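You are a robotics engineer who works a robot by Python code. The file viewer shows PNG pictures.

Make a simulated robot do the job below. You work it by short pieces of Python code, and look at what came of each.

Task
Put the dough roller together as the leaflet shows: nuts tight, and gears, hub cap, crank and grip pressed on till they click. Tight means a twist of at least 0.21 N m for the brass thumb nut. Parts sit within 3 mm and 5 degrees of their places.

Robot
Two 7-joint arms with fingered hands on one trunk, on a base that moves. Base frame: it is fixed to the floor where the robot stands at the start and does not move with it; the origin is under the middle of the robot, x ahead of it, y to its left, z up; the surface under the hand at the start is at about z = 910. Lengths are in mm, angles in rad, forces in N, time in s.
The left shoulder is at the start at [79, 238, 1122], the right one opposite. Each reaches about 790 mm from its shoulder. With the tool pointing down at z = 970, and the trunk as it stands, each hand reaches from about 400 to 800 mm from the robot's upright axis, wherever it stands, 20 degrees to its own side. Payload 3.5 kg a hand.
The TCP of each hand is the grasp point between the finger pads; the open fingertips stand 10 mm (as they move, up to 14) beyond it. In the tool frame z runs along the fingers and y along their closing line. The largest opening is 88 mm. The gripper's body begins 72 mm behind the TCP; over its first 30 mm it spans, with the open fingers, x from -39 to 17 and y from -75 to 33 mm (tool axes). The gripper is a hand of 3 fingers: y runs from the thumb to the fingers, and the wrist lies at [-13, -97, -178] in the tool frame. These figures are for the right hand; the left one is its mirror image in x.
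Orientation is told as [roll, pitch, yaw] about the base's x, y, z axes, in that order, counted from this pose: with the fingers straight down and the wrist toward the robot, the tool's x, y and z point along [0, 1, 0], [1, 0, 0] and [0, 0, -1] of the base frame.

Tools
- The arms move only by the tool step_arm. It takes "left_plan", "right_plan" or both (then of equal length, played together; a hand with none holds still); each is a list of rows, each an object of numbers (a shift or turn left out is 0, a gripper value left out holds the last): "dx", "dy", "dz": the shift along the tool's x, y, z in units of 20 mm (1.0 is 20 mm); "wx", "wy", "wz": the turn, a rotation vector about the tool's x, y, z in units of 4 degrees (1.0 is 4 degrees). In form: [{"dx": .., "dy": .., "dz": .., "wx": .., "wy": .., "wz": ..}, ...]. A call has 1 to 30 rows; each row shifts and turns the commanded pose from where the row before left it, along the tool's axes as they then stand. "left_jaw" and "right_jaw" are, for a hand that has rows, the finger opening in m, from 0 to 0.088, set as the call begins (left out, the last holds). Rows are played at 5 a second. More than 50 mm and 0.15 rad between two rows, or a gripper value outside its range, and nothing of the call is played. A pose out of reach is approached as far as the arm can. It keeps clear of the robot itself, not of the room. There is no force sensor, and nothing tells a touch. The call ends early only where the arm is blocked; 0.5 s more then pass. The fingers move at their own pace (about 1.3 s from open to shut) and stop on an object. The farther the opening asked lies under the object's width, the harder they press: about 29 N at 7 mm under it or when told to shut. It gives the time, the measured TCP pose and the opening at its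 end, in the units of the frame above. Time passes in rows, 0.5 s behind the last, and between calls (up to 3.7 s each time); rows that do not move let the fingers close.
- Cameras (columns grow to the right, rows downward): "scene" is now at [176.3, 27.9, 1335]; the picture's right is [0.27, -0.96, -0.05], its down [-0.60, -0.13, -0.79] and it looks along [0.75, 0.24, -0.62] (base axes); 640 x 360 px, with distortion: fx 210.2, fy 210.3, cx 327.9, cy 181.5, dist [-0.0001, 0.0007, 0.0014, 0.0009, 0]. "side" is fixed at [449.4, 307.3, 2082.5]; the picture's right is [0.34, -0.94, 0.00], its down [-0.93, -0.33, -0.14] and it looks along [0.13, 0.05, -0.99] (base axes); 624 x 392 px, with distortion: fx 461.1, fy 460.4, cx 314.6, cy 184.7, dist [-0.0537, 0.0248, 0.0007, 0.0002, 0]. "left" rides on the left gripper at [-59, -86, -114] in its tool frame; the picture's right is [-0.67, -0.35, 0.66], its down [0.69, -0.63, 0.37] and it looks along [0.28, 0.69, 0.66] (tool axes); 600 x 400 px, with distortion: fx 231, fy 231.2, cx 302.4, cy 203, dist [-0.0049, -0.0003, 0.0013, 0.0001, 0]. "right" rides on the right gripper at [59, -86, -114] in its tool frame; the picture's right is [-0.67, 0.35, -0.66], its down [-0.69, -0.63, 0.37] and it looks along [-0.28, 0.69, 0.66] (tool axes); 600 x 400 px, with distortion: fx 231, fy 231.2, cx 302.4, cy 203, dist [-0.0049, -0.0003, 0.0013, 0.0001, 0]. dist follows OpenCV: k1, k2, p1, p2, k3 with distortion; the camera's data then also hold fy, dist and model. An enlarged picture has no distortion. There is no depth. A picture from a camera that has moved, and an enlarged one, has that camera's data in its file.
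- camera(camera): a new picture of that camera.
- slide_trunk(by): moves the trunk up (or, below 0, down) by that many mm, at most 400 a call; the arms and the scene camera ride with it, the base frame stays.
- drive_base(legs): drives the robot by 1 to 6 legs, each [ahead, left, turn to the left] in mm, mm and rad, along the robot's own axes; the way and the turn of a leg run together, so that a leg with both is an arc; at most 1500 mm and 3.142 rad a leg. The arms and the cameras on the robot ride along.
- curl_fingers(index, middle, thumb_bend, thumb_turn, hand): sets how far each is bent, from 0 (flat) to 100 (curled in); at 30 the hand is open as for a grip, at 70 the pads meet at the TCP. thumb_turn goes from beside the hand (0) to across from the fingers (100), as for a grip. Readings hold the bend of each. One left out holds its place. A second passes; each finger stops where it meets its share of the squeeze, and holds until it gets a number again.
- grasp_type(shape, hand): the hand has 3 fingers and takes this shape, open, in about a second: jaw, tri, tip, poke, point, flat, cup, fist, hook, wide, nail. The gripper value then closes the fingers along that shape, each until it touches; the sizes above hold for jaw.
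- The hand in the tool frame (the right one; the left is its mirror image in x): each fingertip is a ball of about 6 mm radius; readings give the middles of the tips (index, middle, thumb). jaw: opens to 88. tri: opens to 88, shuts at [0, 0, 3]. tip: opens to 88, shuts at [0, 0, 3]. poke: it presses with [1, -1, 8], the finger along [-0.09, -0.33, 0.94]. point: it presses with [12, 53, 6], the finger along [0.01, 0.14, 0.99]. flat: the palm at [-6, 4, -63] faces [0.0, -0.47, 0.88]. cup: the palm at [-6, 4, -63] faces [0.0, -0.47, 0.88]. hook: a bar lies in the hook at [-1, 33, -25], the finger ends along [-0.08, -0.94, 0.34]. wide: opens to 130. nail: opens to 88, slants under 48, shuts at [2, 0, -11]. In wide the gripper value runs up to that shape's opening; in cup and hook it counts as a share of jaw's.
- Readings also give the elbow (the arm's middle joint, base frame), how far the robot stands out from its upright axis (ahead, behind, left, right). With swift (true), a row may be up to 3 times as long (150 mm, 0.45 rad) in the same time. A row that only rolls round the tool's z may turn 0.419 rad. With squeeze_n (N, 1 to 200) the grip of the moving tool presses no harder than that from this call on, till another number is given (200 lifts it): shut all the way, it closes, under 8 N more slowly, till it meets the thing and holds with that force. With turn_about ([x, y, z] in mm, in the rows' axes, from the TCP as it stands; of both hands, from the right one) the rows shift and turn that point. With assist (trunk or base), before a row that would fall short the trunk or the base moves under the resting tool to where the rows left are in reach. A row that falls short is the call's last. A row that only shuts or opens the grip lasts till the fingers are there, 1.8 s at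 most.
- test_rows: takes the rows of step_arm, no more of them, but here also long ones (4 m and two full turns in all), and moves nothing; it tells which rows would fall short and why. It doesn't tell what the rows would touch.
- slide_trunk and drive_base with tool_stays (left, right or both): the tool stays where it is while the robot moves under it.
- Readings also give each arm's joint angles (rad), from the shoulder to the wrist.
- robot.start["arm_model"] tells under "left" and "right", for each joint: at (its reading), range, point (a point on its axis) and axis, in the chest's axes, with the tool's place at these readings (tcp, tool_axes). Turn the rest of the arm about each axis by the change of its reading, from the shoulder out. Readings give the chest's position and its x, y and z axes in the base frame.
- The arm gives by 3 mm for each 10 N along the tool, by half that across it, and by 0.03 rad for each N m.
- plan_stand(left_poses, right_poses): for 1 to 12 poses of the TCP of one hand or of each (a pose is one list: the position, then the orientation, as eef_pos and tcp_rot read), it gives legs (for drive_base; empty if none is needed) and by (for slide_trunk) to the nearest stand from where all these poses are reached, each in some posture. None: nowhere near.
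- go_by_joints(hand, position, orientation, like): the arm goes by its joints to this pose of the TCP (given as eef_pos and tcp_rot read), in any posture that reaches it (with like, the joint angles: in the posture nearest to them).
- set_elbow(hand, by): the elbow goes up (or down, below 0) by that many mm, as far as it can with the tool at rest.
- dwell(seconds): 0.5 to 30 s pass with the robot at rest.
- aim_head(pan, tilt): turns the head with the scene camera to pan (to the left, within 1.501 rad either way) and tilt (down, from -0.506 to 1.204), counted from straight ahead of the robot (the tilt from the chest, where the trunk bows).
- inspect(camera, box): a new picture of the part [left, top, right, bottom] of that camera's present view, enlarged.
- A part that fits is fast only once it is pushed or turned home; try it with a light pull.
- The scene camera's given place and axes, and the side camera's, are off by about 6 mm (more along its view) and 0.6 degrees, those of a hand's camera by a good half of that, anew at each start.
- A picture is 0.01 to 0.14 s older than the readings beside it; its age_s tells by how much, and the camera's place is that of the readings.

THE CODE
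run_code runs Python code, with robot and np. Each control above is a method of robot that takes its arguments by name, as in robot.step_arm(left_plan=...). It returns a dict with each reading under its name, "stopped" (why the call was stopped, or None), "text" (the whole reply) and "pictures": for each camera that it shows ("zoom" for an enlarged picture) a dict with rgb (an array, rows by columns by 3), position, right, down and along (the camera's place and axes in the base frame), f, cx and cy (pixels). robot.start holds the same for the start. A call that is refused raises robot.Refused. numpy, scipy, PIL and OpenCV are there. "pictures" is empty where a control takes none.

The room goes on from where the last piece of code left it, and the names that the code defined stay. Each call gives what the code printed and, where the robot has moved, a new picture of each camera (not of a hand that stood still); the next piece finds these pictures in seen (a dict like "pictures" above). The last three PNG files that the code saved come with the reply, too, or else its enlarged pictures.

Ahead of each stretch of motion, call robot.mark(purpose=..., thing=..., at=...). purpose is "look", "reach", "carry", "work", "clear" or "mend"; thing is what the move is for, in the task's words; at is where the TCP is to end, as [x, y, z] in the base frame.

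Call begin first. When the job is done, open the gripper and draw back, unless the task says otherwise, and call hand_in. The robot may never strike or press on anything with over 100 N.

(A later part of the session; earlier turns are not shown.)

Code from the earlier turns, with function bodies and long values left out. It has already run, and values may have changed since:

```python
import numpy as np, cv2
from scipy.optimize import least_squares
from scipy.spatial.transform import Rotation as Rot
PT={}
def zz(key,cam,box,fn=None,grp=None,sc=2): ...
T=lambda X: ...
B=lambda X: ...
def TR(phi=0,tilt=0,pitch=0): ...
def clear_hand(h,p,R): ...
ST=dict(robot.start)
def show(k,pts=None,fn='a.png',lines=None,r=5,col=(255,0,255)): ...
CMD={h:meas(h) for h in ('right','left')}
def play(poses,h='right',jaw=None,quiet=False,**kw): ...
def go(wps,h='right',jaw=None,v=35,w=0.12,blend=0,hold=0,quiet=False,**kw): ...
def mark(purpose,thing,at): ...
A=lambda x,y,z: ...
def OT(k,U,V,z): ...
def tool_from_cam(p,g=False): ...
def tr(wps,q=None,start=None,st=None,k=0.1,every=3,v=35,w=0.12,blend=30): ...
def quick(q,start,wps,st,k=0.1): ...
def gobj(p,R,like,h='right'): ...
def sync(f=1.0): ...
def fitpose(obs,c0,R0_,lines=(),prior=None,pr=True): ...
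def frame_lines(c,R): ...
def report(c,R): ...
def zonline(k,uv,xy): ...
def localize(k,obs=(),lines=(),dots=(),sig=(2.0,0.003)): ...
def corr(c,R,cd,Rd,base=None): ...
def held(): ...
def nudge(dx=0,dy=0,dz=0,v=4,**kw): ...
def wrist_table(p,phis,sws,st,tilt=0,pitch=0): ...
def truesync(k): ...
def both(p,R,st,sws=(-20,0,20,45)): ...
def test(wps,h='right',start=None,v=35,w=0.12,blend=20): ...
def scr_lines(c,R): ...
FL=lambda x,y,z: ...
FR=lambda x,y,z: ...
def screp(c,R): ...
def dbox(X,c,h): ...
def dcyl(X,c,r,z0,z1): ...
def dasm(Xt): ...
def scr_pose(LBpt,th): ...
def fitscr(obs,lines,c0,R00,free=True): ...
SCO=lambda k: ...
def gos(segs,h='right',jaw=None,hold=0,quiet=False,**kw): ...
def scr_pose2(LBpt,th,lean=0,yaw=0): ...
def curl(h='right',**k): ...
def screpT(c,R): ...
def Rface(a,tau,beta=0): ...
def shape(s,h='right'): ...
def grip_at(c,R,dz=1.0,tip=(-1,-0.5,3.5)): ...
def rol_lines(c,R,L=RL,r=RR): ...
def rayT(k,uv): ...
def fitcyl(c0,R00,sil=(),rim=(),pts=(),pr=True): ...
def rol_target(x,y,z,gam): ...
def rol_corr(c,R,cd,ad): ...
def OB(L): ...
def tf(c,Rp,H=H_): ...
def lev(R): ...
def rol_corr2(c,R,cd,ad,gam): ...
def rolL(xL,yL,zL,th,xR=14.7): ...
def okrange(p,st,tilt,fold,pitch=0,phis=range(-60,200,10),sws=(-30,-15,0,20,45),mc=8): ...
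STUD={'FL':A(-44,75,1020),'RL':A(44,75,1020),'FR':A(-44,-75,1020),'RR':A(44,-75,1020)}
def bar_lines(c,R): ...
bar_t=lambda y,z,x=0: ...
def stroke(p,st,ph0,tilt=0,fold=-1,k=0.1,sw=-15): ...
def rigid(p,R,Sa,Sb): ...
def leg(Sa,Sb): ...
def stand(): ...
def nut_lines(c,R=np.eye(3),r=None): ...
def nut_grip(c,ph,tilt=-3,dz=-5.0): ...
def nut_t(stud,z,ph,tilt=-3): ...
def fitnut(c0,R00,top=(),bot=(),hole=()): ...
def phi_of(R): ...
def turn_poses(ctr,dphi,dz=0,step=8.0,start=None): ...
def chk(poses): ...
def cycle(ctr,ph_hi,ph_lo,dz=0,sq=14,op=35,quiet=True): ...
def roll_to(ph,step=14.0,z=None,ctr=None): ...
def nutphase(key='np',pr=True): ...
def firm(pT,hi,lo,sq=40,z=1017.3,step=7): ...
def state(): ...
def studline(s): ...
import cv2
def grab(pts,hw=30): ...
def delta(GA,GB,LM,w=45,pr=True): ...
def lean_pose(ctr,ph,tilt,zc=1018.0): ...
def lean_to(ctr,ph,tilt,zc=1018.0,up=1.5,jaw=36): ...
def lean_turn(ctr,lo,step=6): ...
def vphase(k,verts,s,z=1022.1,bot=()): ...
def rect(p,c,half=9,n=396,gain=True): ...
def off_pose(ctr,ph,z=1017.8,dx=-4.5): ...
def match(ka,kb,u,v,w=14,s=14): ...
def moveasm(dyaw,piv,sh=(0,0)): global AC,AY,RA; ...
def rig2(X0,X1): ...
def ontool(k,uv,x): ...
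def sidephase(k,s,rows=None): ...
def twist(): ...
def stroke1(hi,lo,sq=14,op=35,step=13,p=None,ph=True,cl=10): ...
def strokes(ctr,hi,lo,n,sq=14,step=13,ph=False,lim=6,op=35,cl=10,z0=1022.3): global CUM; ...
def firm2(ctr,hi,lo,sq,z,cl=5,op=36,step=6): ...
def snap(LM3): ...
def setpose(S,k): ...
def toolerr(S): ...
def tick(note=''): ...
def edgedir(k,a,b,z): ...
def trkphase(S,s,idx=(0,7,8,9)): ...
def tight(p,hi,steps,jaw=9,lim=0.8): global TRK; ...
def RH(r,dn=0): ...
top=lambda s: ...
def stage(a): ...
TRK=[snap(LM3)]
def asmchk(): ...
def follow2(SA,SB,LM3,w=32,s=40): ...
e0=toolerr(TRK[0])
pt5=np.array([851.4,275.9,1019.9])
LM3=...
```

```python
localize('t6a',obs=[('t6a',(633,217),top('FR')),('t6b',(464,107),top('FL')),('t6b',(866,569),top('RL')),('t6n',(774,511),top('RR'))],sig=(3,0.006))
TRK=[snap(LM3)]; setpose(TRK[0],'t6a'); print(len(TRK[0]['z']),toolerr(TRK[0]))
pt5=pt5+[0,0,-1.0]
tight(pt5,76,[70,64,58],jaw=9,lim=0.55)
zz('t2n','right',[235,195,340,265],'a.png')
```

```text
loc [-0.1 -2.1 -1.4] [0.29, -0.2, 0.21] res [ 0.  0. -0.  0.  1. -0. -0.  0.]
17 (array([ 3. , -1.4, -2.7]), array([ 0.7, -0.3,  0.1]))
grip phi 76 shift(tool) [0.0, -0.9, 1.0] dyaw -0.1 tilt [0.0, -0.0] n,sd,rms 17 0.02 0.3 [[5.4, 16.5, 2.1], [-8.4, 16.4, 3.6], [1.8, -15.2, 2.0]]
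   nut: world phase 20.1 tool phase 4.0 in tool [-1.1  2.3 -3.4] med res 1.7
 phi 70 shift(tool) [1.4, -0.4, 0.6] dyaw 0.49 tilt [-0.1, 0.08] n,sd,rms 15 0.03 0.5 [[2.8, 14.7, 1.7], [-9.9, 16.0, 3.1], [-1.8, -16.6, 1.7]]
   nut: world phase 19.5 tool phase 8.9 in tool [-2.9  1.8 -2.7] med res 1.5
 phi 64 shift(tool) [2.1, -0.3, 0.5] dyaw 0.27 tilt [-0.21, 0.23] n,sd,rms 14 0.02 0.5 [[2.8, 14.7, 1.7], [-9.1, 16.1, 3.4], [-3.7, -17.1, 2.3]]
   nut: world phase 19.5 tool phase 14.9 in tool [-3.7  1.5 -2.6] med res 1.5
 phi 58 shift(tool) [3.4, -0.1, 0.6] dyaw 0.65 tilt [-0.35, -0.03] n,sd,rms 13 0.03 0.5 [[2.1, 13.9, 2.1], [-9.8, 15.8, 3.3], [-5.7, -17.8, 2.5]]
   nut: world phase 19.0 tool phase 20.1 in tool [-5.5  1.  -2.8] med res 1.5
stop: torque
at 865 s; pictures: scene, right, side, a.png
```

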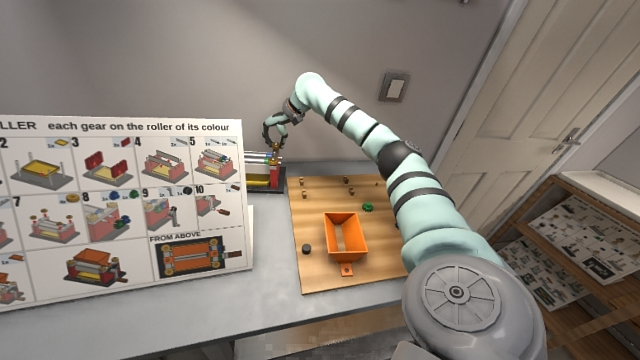

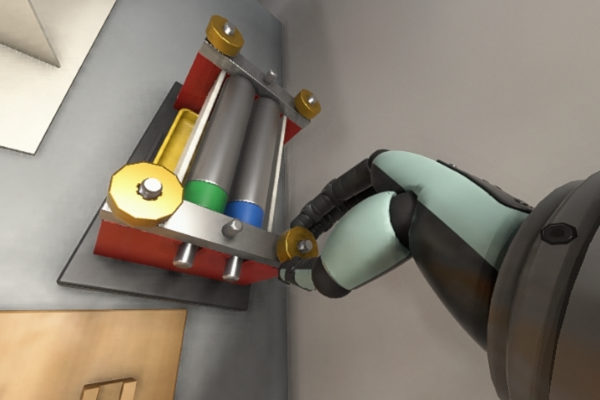

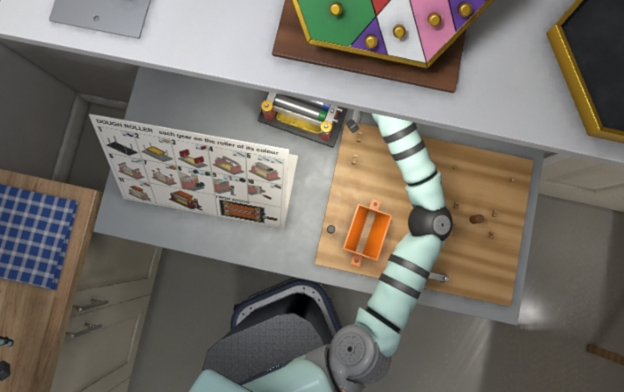

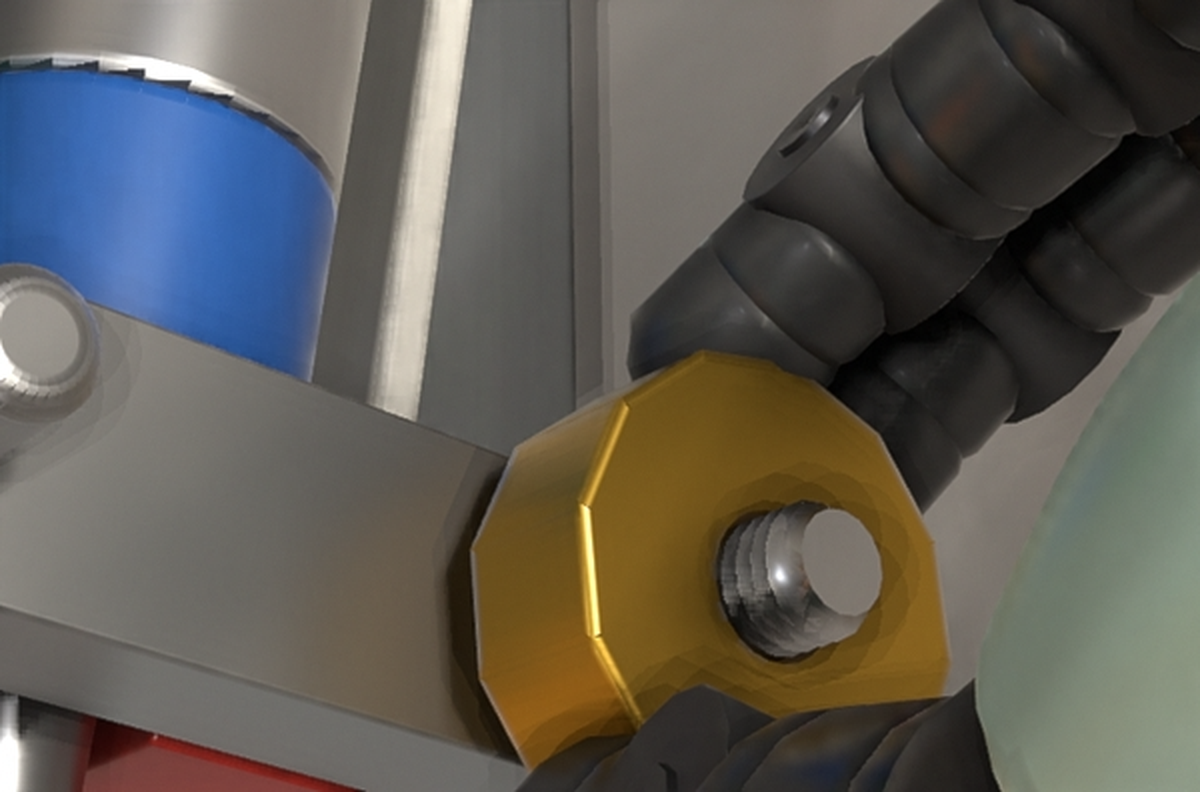

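```python
play([CMD['right']]*4,jaw=36,squeeze_n=6,quiet=True); tick('open'); asmchk()
sidephase('sdx','FR'); sidephase('sdx','FL')
zz('t2n','right',[235,195,340,265],'a.png')
```

```text
open phi 58 shift(tool) [-0.2, -1.7, 0.8] dyaw 0.03 tilt [-0.31, 0.02] n,sd,rms 15 0.02 0.3 [[5.3, 24.2, 2.7], [-9.0, 23.7, 4.0], [-1.1, -24.8, 3.4]]
   nut: world phase 19.7 tool phase 21.4 in tool [-1.8  2.5 -3.4] med res 1.4
   asm px [[0.0, -0.1], [0.0, -0.0], [0.0, -0.1]]
sdx FR phase 21.7 rel 29.3 [-0.03, 0.45] -44.0
sdx FL phase 12.1 rel 19.8 [0.34, 0.34] -48.2
at 867 s; pictures: scene, right, side, a.png
```

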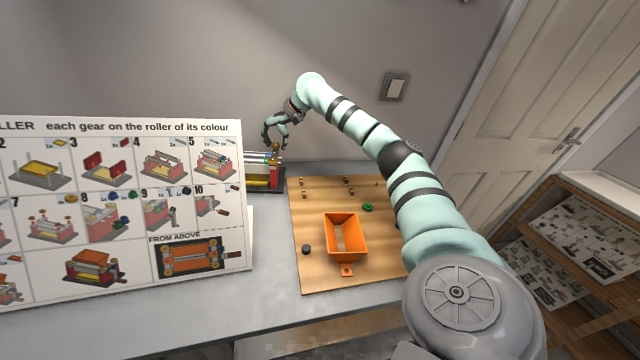

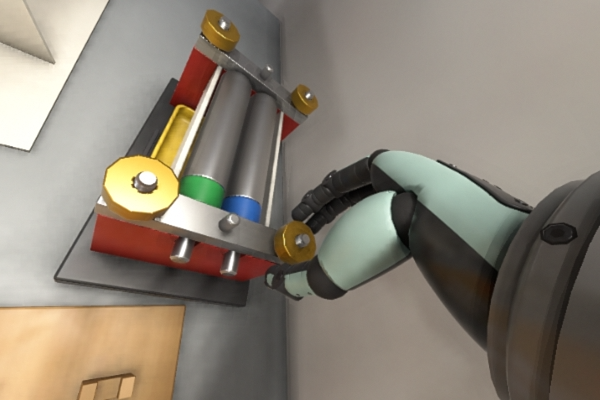

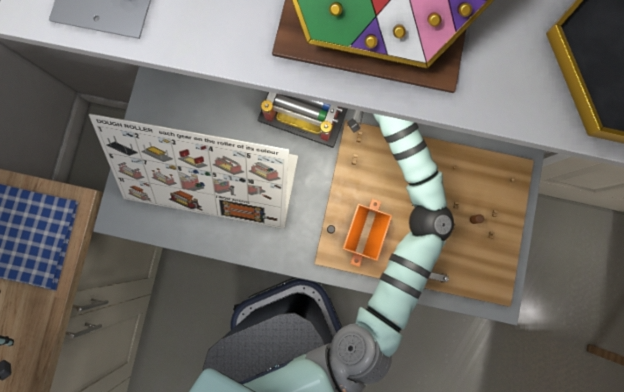

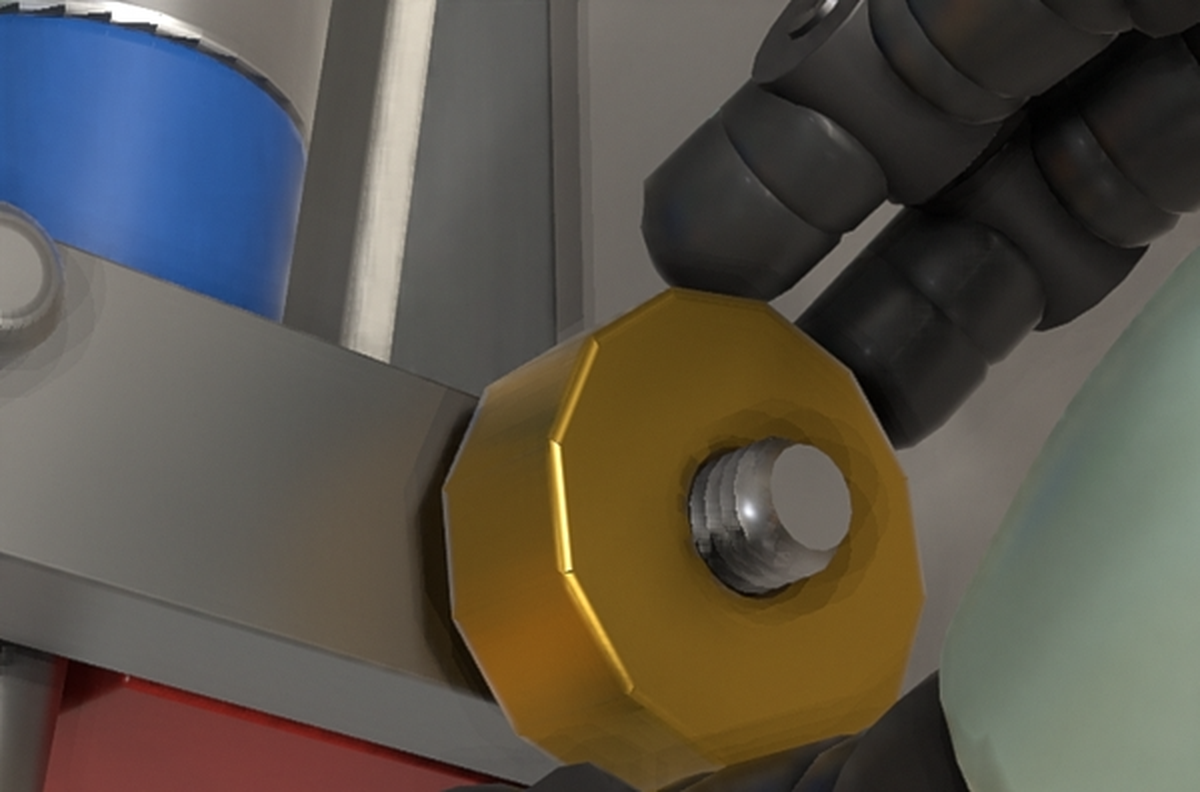

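```python
sidephase('sd1','FR')
pF=np.r_[STUD['FR'][:2]+[-1.0,1.5],1019.3]
mark('reach','brass thumb nut',pF)
wp=[(pt5+[0,0,24],TR(60)),(pF+[0,0,25],TR(77)),(pF+[0,0,14],TR(78))]
test(wp); tr(wp,every=0); print([round(clear_hand('right',pF,TR(a))) for a in (78,60,40)])
go(wp,v=22,blend=8,hold=2,jaw=37)
zz('f0','right',[225,185,360,275],'a.png'); show('f0',None,'a.png',nut_lines(np.r_[STUD['FR'][:2],1022.1]))
```

```text
sd1 FR phase 21.7 rel 29.3 [-0.04, 0.46] -43.9
5 rows: every row is in reach | hand clr 31
    k 0.0 e0.00 st0.13 c31 [1.1, 1.4, -0.5, 1.5, 2.2, -1.5, 0.0]
    k 0.1 e0.00 st0.13 c31 [1.1, 1.3, -0.5, 1.5, 2.2, -1.6, 0.0]
    k 0.3 e0.00 st0.13 c31 [1.0, 1.3, -0.5, 1.4, 2.2, -1.6, 0.0]
   4 [ 764.  287. 1033.] [1.05, 1.34, -0.49, 1.45, 2.2, -1.56, 0.03] e 0.0 sw -17 elb [ 568.   -9. 1122.] clr 112
   maxerr 0.0 maxstep 0.12 minclr 31
[116, 89, 50]
t=868.6 right cmd [ 763.9  287.2 1033.3] err [-1.8 -0.2 -1.1] [-0.15, 0.33, 0.12] eeferr [-2.5 -0.8 -0.9] w 36.0 elb [ 564.  -13. 1131.] q [1.07, 1.38, -0.55, 1.47, 2.23, -1.53, 0.01]
at 869 s; pictures: scene, right, side, a.png
```

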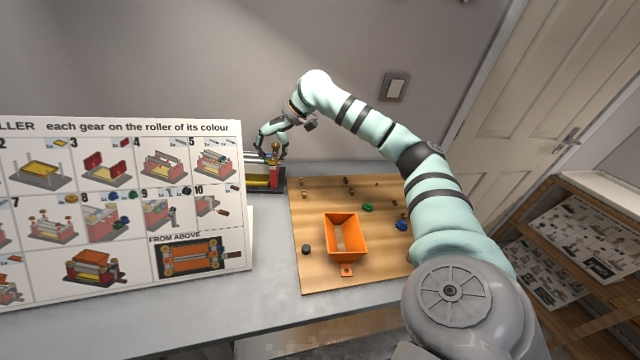

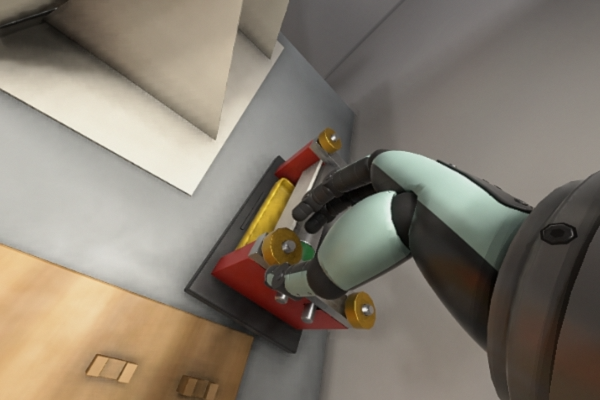

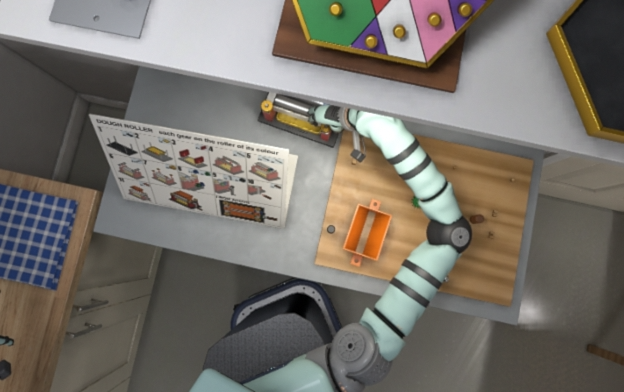

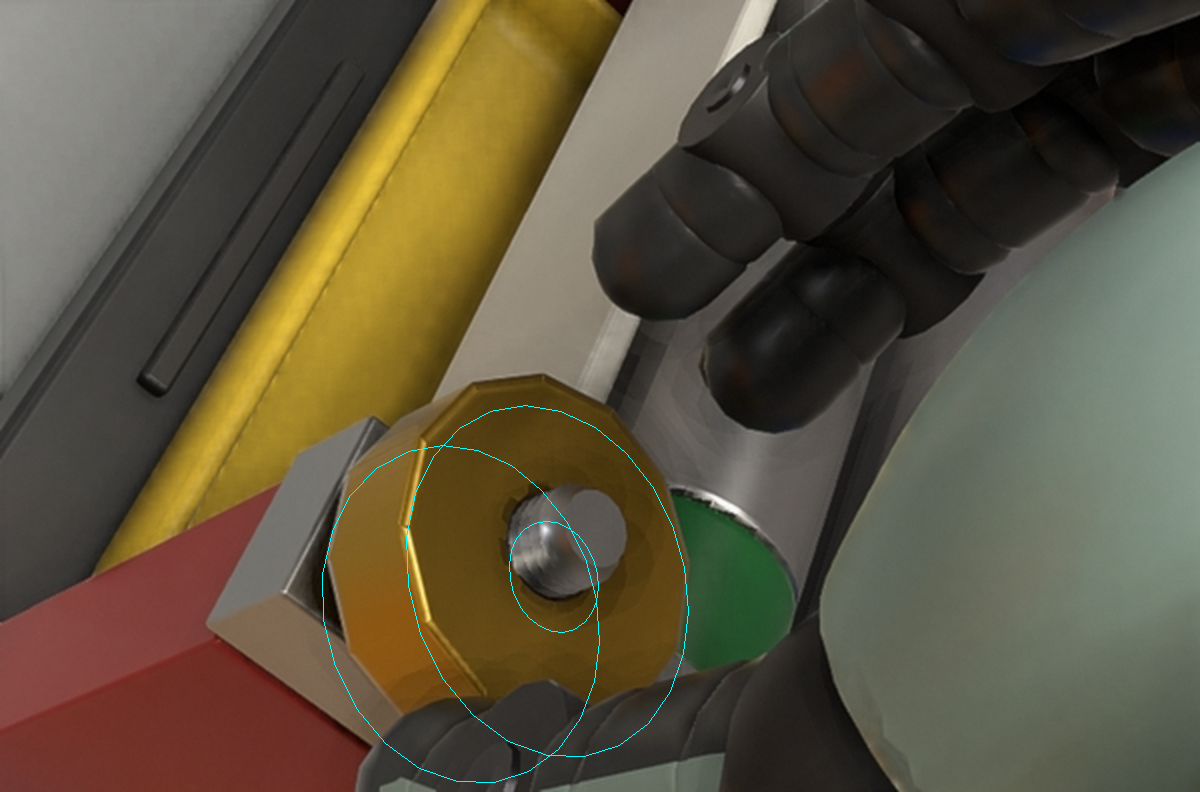

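```python
localize('f0',obs=[('f0',(595,530),top('FR')),('f0',(554,543),np.r_[STUD['FR'][:2],1022.1])])
p,R=tool_from_cam('f0',True); d=R.T@(np.r_[STUD['FR'][:2],1022.1]-p); print(d)
pF=CMD['right'][0]+R@(d-[-1.1,2.0,-2.8]); print(pF)
go([(pF,TR(78))],v=6,hold=2); nutphase()
zz('f1','right',[0,0,600,400],'a.png'); show('f1',{str(i):B(x) for i,x in enumerate(LM3)},'a.png')
```

```text
loc [ 0.6 -2.3  0.5] [-0.07, -0.01, -0.03] res [ 1. -2. -1.  2.]
[-1.9  1.7 10.5]
[ 764.5  286.7 1020. ]
t=869.8 right cmd [ 764.5  286.7 1020. ] err [-0.4 -0.3  0.4] [-0.12, 0.29, 0.14] eeferr [-1.6 -0.7 -0.5] w 36.0 elb [ 563.  -16. 1129.] q [1.04, 1.37, -0.54, 1.47, 2.21, -1.5, -0.01] 
   nut: world phase 20.6 tool phase 2.4 in tool [-0.9  3.  -1.5] med res 1.7
at 870 s; pictures: scene, right, side, a.png
```

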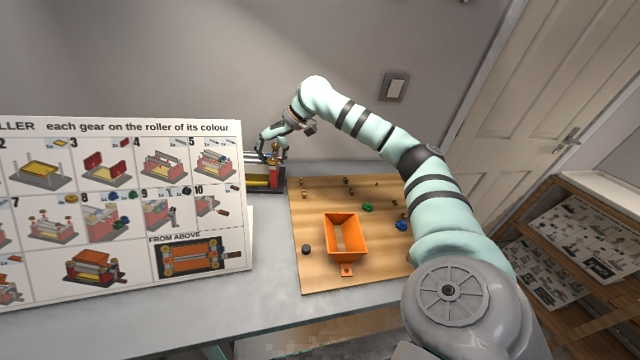

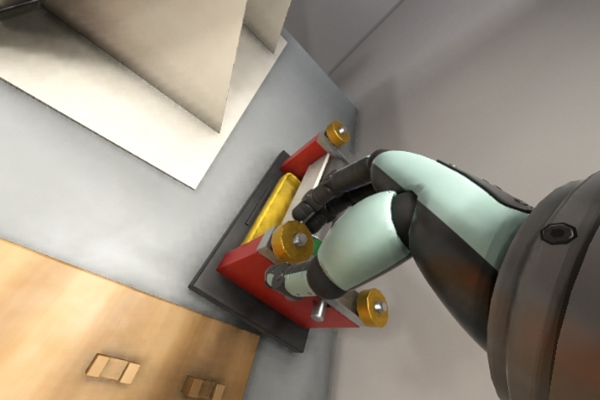

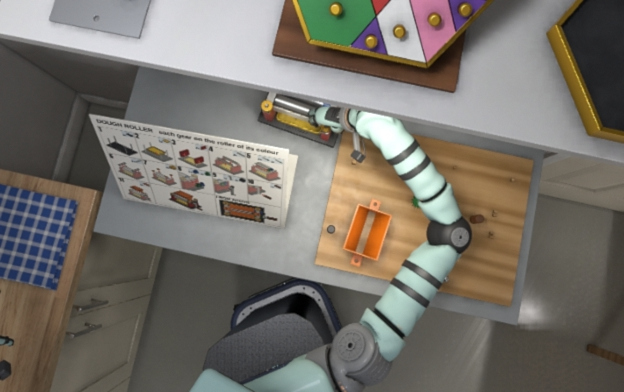

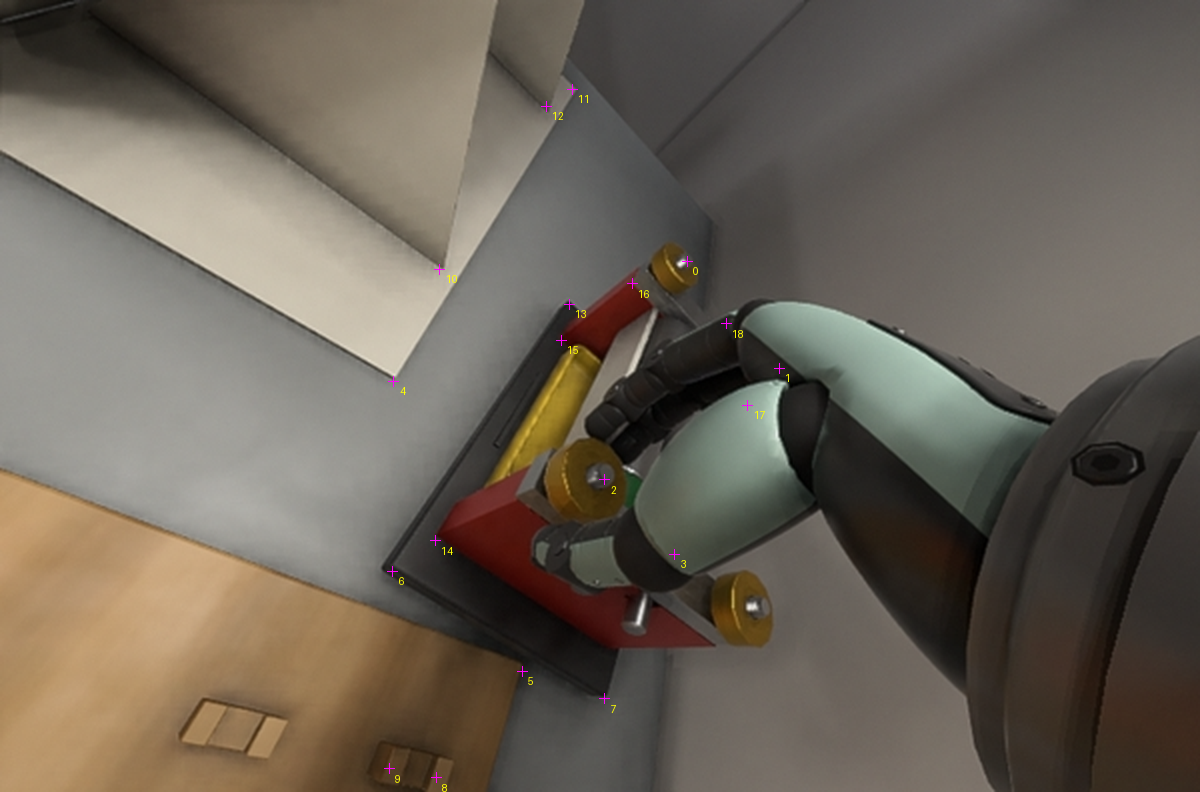

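```python
localize('f1',obs=[('f1',(604,474),top('FR')),('f1',(686,260),top('FL')),('f1',(763,608),top('RR'))],sig=(3,0.004))
LM3=[top('FL'),top('RR'),top('FR'),OT('f1',396,378,912),OT('f1',444,267,912),OT('f1',549,105,912),OT('f1',520,668,919.7),OT('f1',384,568,927.6),OT('f1',607,694,927.6),OT('f1',436,533,927.6),OT('f1',562,336,927.6),OT('f1',568,302,927.6),OT('f1',200,720,930),OT('f1',272,735,930),OT('f1',497,443,929),OT('f1',716,644,997.6),OT('f1',632,279,997.6),OT('f1',577,347,942)]
TRK=[snap(LM3)]; setpose(TRK[0],'f1'); print(len(TRK[0]['z']),toolerr(TRK[0]))
mark('work','brass thumb nut',pF)
pF=pF+TR(78)@[0,0.7,1.0]
tight(pF,78,[72,66,60],jaw=9,lim=0.6)
zz('t2n','right',[235,195,340,265],'a.png')
```

```text
loc [ 0.7 -1.7 -0.1] [0.06, -0.01, 0.04] res [-0.  1.  0. -1. -0. -1.]
18 (array([ 2.7, -1.5, -1.6]), array([0.2, 0.3, 0. ]))
grip phi 78 shift(tool) [0.6, -0.5, 1.1] dyaw -0.01 tilt [-0.02, -0.01] n,sd,rms 17 0.02 0.2 [[4.0, 16.8, 3.3], [-10.4, 15.9, 2.3], [0.7, -14.9, 3.1]]
   nut: world phase 20.8 tool phase 2.7 in tool [-1.5  2.8 -3.4] med res 1.8
 phi 72 shift(tool) [1.2, -0.5, 1.2] dyaw 0.14 tilt [0.16, -0.3] n,sd,rms 14 0.04 0.5 [[4.8, 15.0, 3.4], [-10.0, 17.1, 3.0], [-1.7, -15.8, 2.3]]
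   nut: world phase 21.2 tool phase 9.1 in tool [-2.3  2.7 -3.5] med res 1.5
 phi 66 shift(tool) [2.3, -0.8, 0.9] dyaw 0.77 tilt [0.19, -0.14] n,sd,rms 13 0.04 0.4 [[2.7, 16.6, 3.1], [-9.1, 16.6, 3.6], [-2.7, -15.9, 2.2]]
   nut: world phase 20.7 tool phase 13.9 in tool [-3.5  2.8 -3. ] med res 1.3
stop: torque
at 872 s; pictures: scene, right, side, a.png
```

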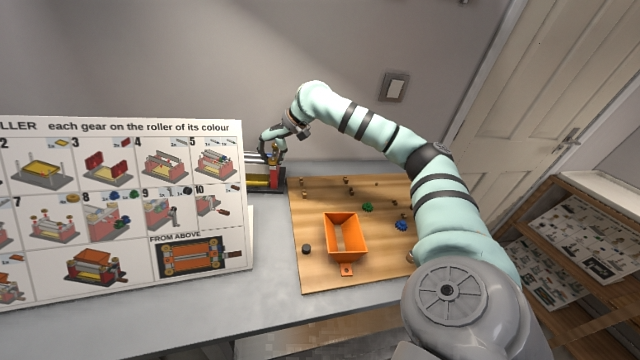

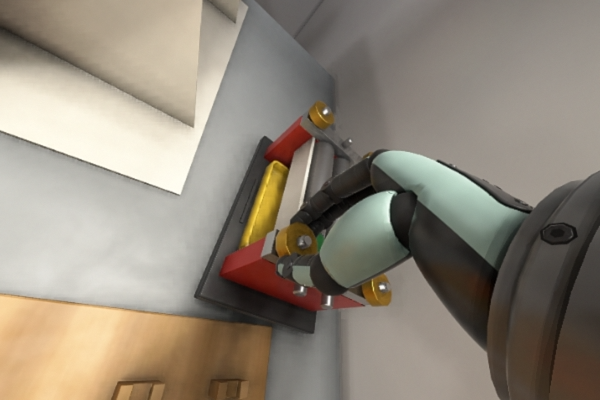

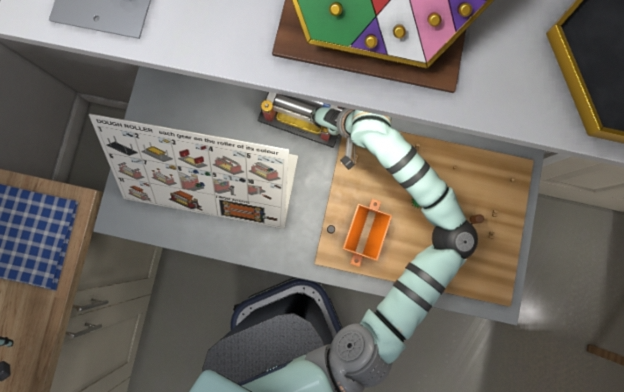

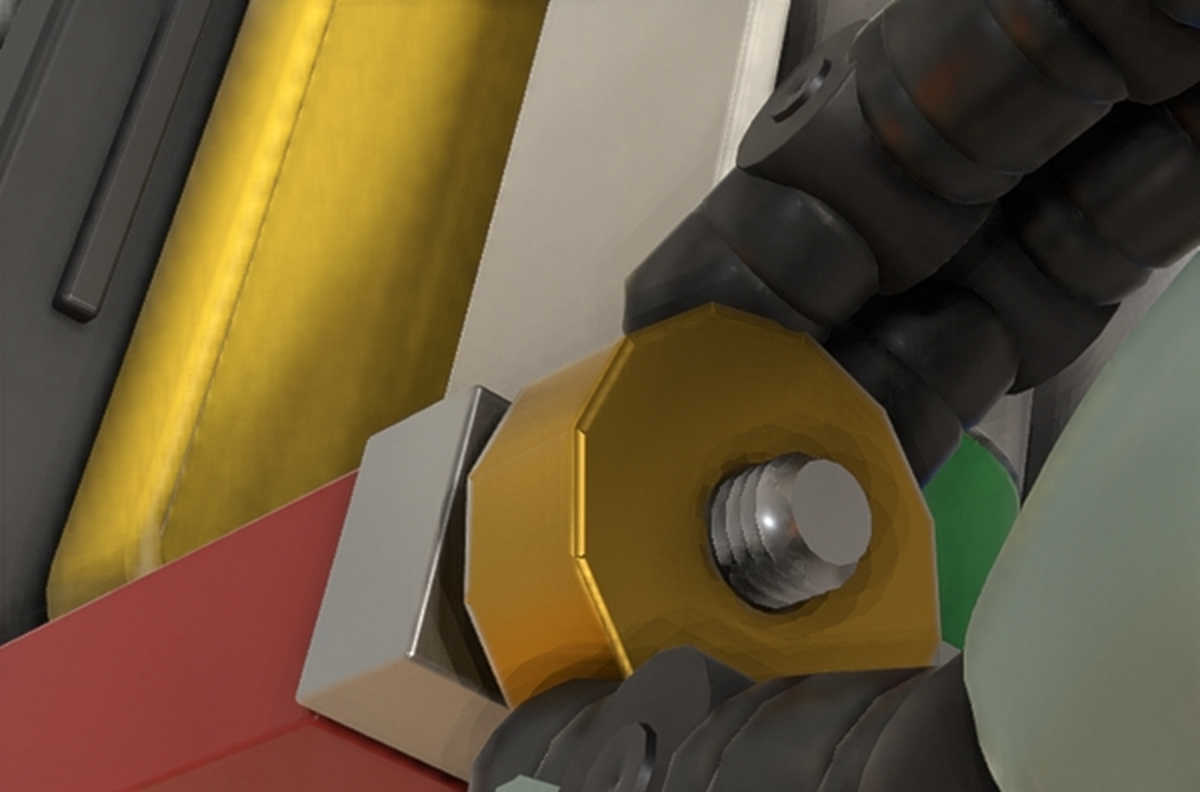

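```python
play([(pF,TR(61,0))],quiet=True); tick()
zz('t2n','right',[235,195,340,265],'a.png')
```

```text
phi 61 shift(tool) [3.0, -0.9, 0.9] dyaw 0.62 tilt [0.13, -0.42] n,sd,rms 13 0.06 0.5 [[2.7, 16.6, 3.1], [-9.1, 16.6, 3.6], [-4.4, -16.5, 1.7]]
   nut: world phase 21.1 tool phase 19.4 in tool [-4.4  2.8 -3. ] med res 1.2
at 873 s; pictures: scene, right, side, a.png
```

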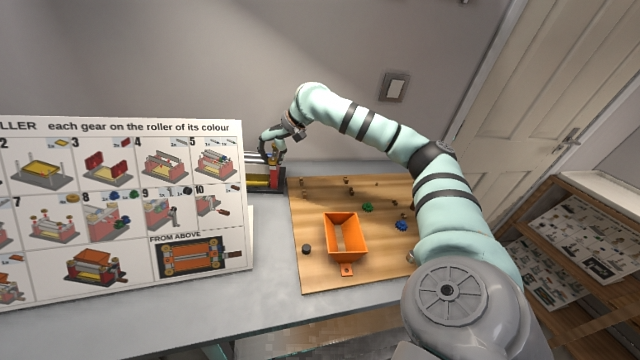

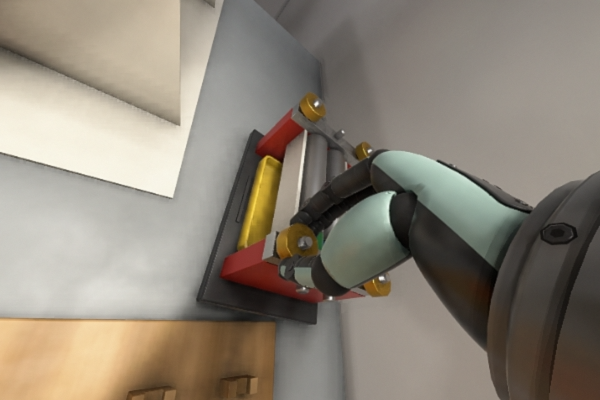

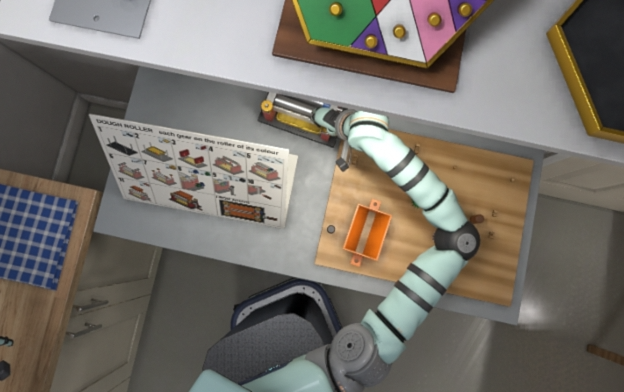

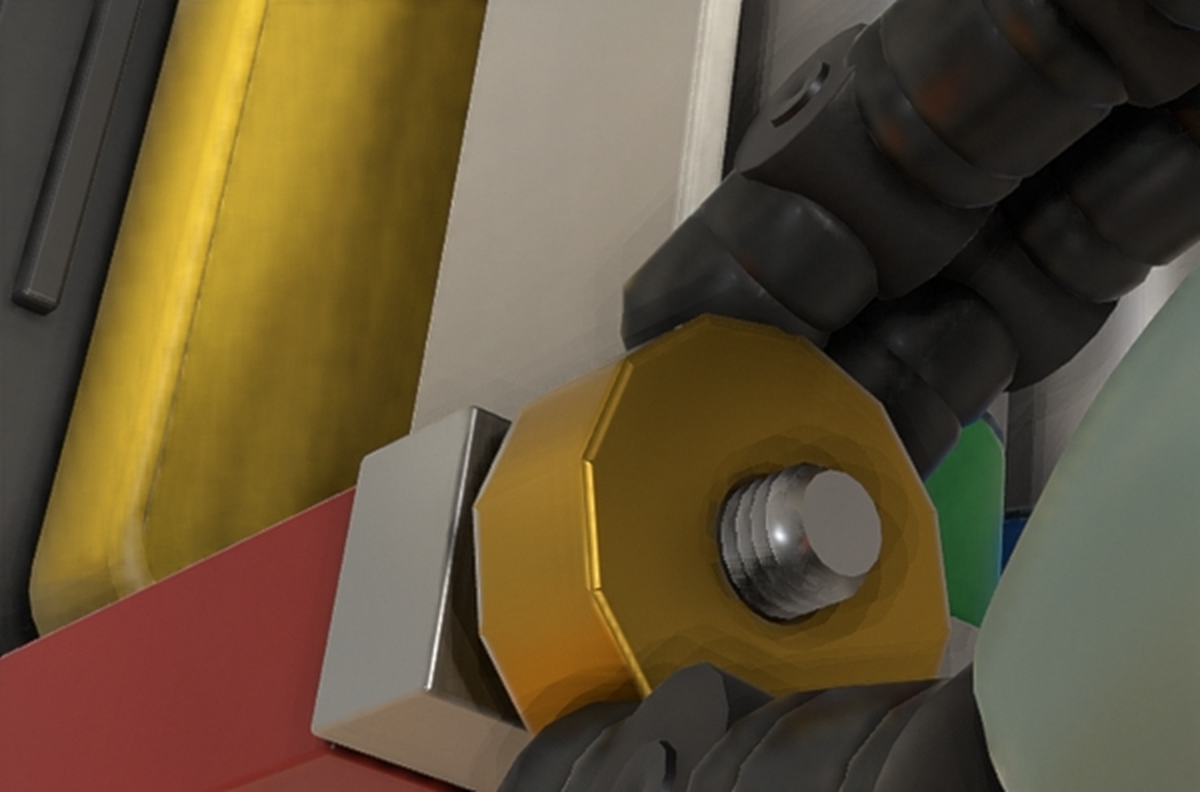

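```python
play([(pF,TR(56.5,0))],quiet=True); tick()
zz('t2n','right',[235,195,340,265],'a.png')
```

```text
phi 56 shift(tool) [3.4, -1.0, 0.8] dyaw 0.77 tilt [0.22, -0.2] n,sd,rms 13 0.05 0.3 [[2.7, 16.6, 3.1], [-9.1, 16.6, 3.6], [-6.2, -16.0, 1.2]]
   nut: world phase 19.9 tool phase 22.6 in tool [-4.8  2.7 -3. ] med res 1.0
at 873 s; pictures: scene, right, side, a.png
```

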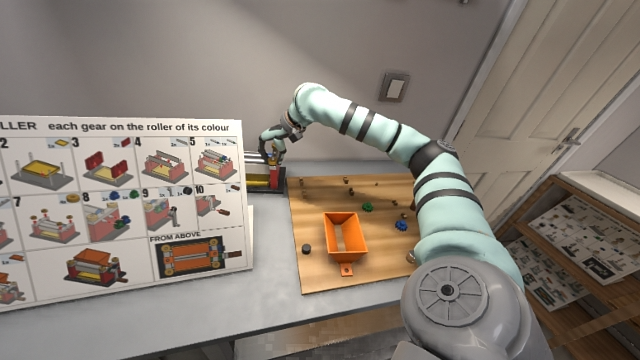

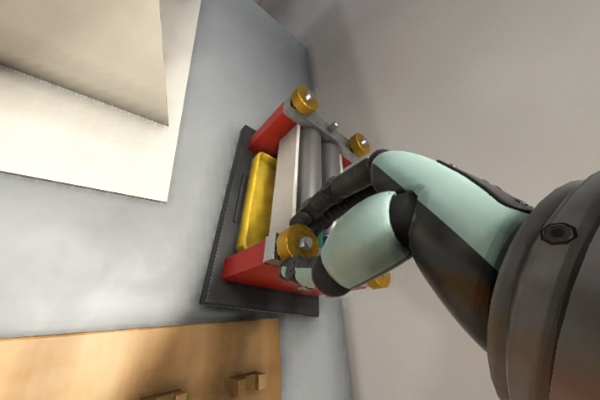

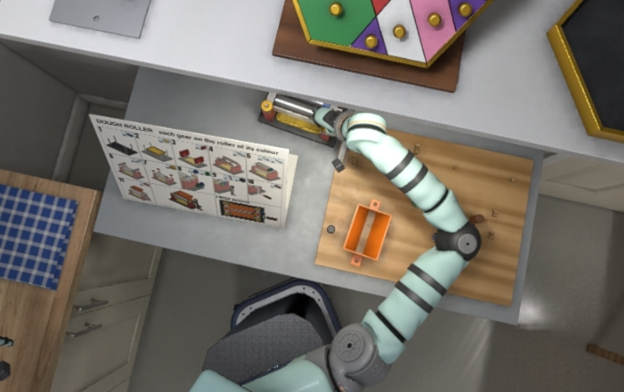

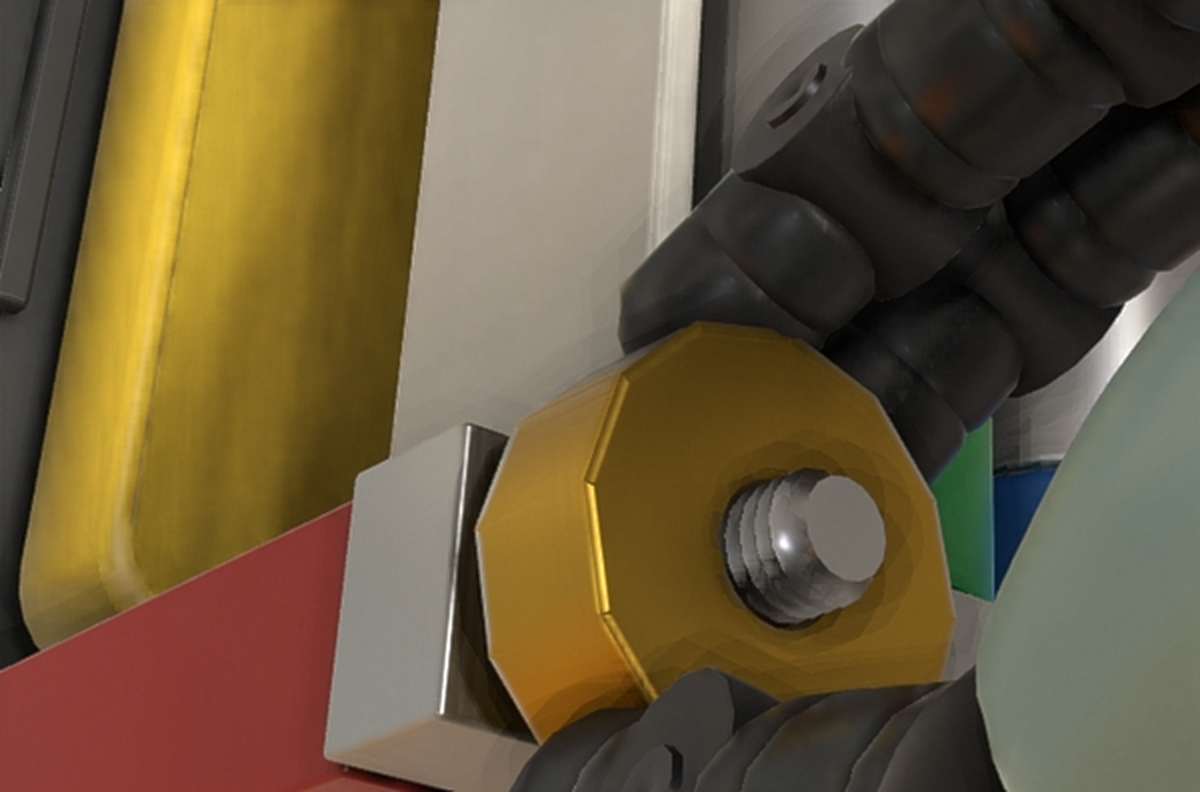

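```python
play([(pF,TR(53.3,0))],quiet=True); tick()
t_=np.array(ST['right_fingertips'])
if t_[2,1]<-13:
    play([CMD['right']]*4,jaw=36,squeeze_n=6,quiet=True); tick('open'); asmchk(); sidephase('sdx','FL')
zz('t2n','right',[235,195,340,265],'a.png')
```

```text
phi 53 shift(tool) [3.7, -1.1, 0.8] dyaw 1.03 tilt [0.31, -0.01] n,sd,rms 13 0.04 0.3 [[3.9, 14.8, 3.6], [-9.1, 16.6, 3.6], [-7.0, -15.5, 0.9]]
   nut: world phase 19.7 tool phase 25.2 in tool [-5.1  2.5 -3.2] med res 1.2
open phi 53 shift(tool) [-0.2, -0.8, 0.3] dyaw 0.35 tilt [0.21, -0.12] n,sd,rms 13 0.04 0.3 [[4.4, 23.9, 2.8], [-9.5, 24.1, 3.5], [-0.2, -24.2, 1.8]]
   nut: world phase 20.6 tool phase 26.8 in tool [-1.1  2.2 -3. ] med res 1.3
Traceback (most recent call last):
  File "code395", line 5, in <module>
    play([CMD['right']]*4,jaw=36,squeeze_n=6,quiet=True); tick('open'); asmchk(); sidephase('sdx','FL')
                                                                        ~~~~~~^^
  File "code384", line 3, in asmchk
    zz('sdx','side',[250,80,360,150]); print('   asm px',[(match('sd1','sdx',u,v)[0]-(u,v)).round(1).tolist() for u,v in ((106,450),(935,745),(262,458))])
                                                           ~~~~~^^^^^^^^^^^^^^^^^
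  File "code297", line 4, in match
    sx=(m[j,i-1]-m[j,i+1])/(2*(m[j,i-1]-2*m[j,i]+m[j,i+1])); sy=(m[j-1,i]-m[j+1,i])/(2*(m[j-1,i]-2*m[j,i]+m[j+1,i]))
                                                                          ~^^^^^^^
IndexError: index 16 is out of bounds for axis 0 with size 16
at 876 s; pictures: scene, right, side, 2429_zoom.png, 2430_zoom.png, 2431_zoom.png
```

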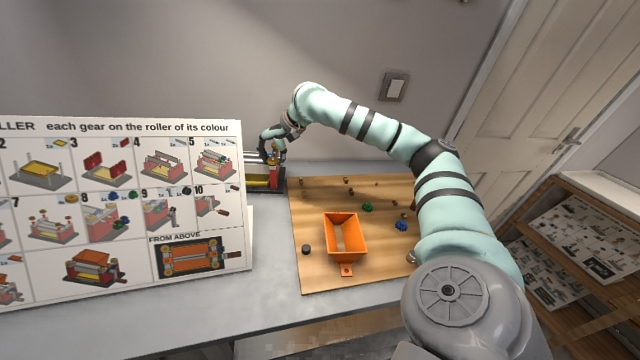

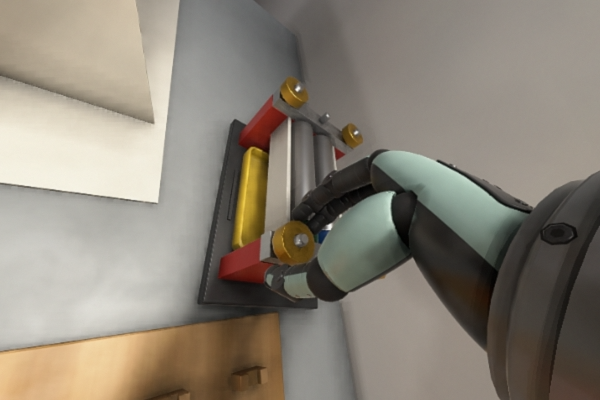

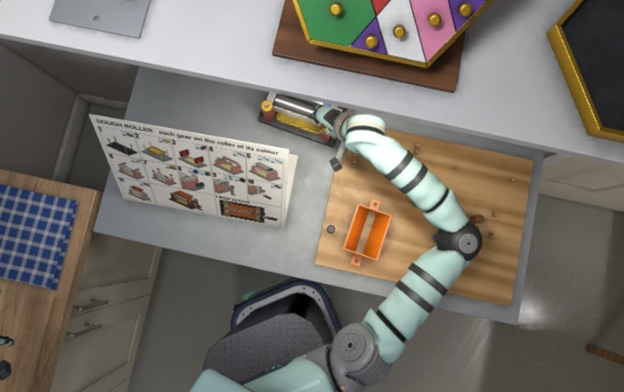

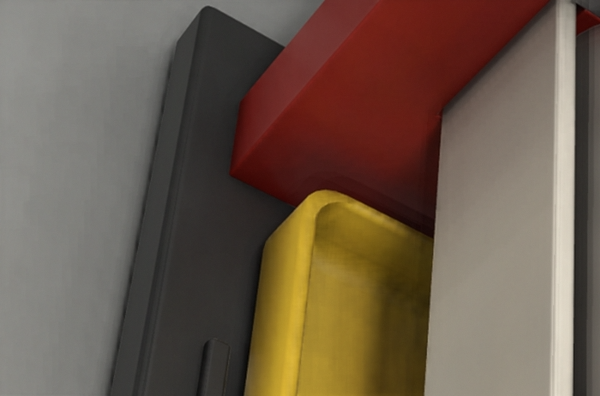

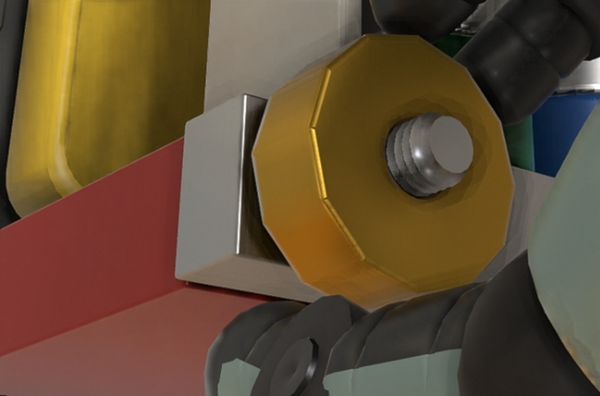

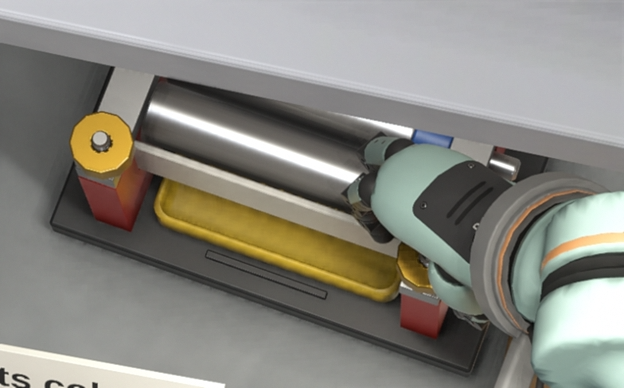

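```python
gg=T(PT['gg']); gb=T(PT['gb']); print(gg,gb)
for ph in (-10,15,40):
    print('=== phi',ph)
    wp=[(pF+[0,0,26],TR(52)),(np.array([700,130,1030.]),TR((52+ph)/2)),(gg+[0,0,30],TR(ph)),(gg+[0,0,-2],TR(ph))]
    q=tr(wp,every=0)
    for r in (45,70,90):
        R=RH(r); pe=A(-14.6,-125,991.3)
        wp2=[(gg+[0,0,40],TR(ph)),(A(-30,-190,1020),R),(pe,R)]
        print(' r',r); tr(wp2,q=q,start=wp[-1],every=0)
zz('sg','side',[400,185,460,250],'a.png'); zz('sg2','scene',[350,190,425,240],'b.png')
```

```text
[647.8  23.5 940.7] [569.9 -45.6 940.7]
=== phi -10
   12 [648.  24. 939.] [0.81, 2.36, -1.24, 2.37, 1.12, -0.81, 1.93] e 0.0 sw 44 elb [ 385. -117. 1302.] clr 131
   maxerr 0.0 maxstep 0.17 minclr 75
 r 45
   18 [787. 232. 991.] [0.49, 1.82, -0.73, 1.83, 2.79, -0.07, 1.17] e 0.06 sw 26 elb [ 491. -108. 1185.] clr 77
   maxerr 0.112 maxstep 1.25 minclr 77
 r 70
   19 [787. 232. 991.] [0.74, 1.77, -0.92, 1.67, 2.85, -0.52, 1.68] e 0.0 sw 23 elb [ 503.  -98. 1179.] clr 92
   maxerr 0.057 maxstep 1.01 minclr 92
 r 90
   21 [787. 232. 991.] [0.68, 1.67, -0.74, 1.5, 2.85, -0.93, 2.14] e 0.0 sw 15 elb [ 514.  -91. 1153.] clr 71
   maxerr 0.129 maxstep 1.01 minclr 71
=== phi 15
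   11 [648.  24. 939.] [0.83, 2.41, -1.36, 2.29, 1.13, -0.34, 1.24] e 0.0 sw 47 elb [ 370. -118. 1308.] clr 131
   maxerr 0.0 maxstep 0.31 minclr 75
 r 45
   19 [787. 232. 991.] [0.64, 1.83, -0.89, 1.85, 2.82, -0.06, 1.15] e 0.06 sw 27 elb [ 492. -105. 1190.] clr 79
   maxerr 0.113 maxstep 1.24 minclr 79
 r 70
   21 [787. 232. 991.] [0.74, 1.77, -0.92, 1.67, 2.85, -0.52, 1.68] e 0.0 sw 23 elb [ 503.  -98. 1179.] clr 92
   maxerr 0.059 maxstep 1.01 minclr 92
 r 90
   23 [787. 232. 991.] [0.63, 1.66, -0.67, 1.5, 2.82, -0.94, 2.16] e 0.0 sw 14 elb [ 513.  -92. 1148.] clr 71
   maxerr 0.13 maxstep 1.01 minclr 71
=== phi 40
   11 [648.  24. 939.] [1.13, 2.38, -1.6, 2.14, 2.32, -0.37, -0.38] e 0.0 sw 40 elb [ 363. -141. 1277.] clr 131
   maxerr 0.0 maxstep 0.22 minclr 75
 r 45
   21 [787. 232. 991.] [0.38, 1.8, -0.61, 1.82, 2.83, -0.08, 1.13] e 0.05 sw 25 elb [ 490. -110. 1178.] clr 74
   maxerr 0.109 maxstep 1.25 minclr 74
 r 70
   24 [787. 232. 991.] [0.74, 1.77, -0.92, 1.67, 2.85, -0.52, 1.68] e 0.0 sw 23 elb [ 503.  -98. 1179.] clr 92
   maxerr 0.061 maxstep 1.02 minclr 92
 r 90
   26 [787. 232. 991.] [0.66, 1.67, -0.72, 1.5, 2.84, -0.94, 2.14] e 0.0 sw 15 elb [ 514.  -91. 1152.] clr 71
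   maxerr 0.133 maxstep 1.01 minclr 71
at 876 s; pictures: a.png, b.png
```

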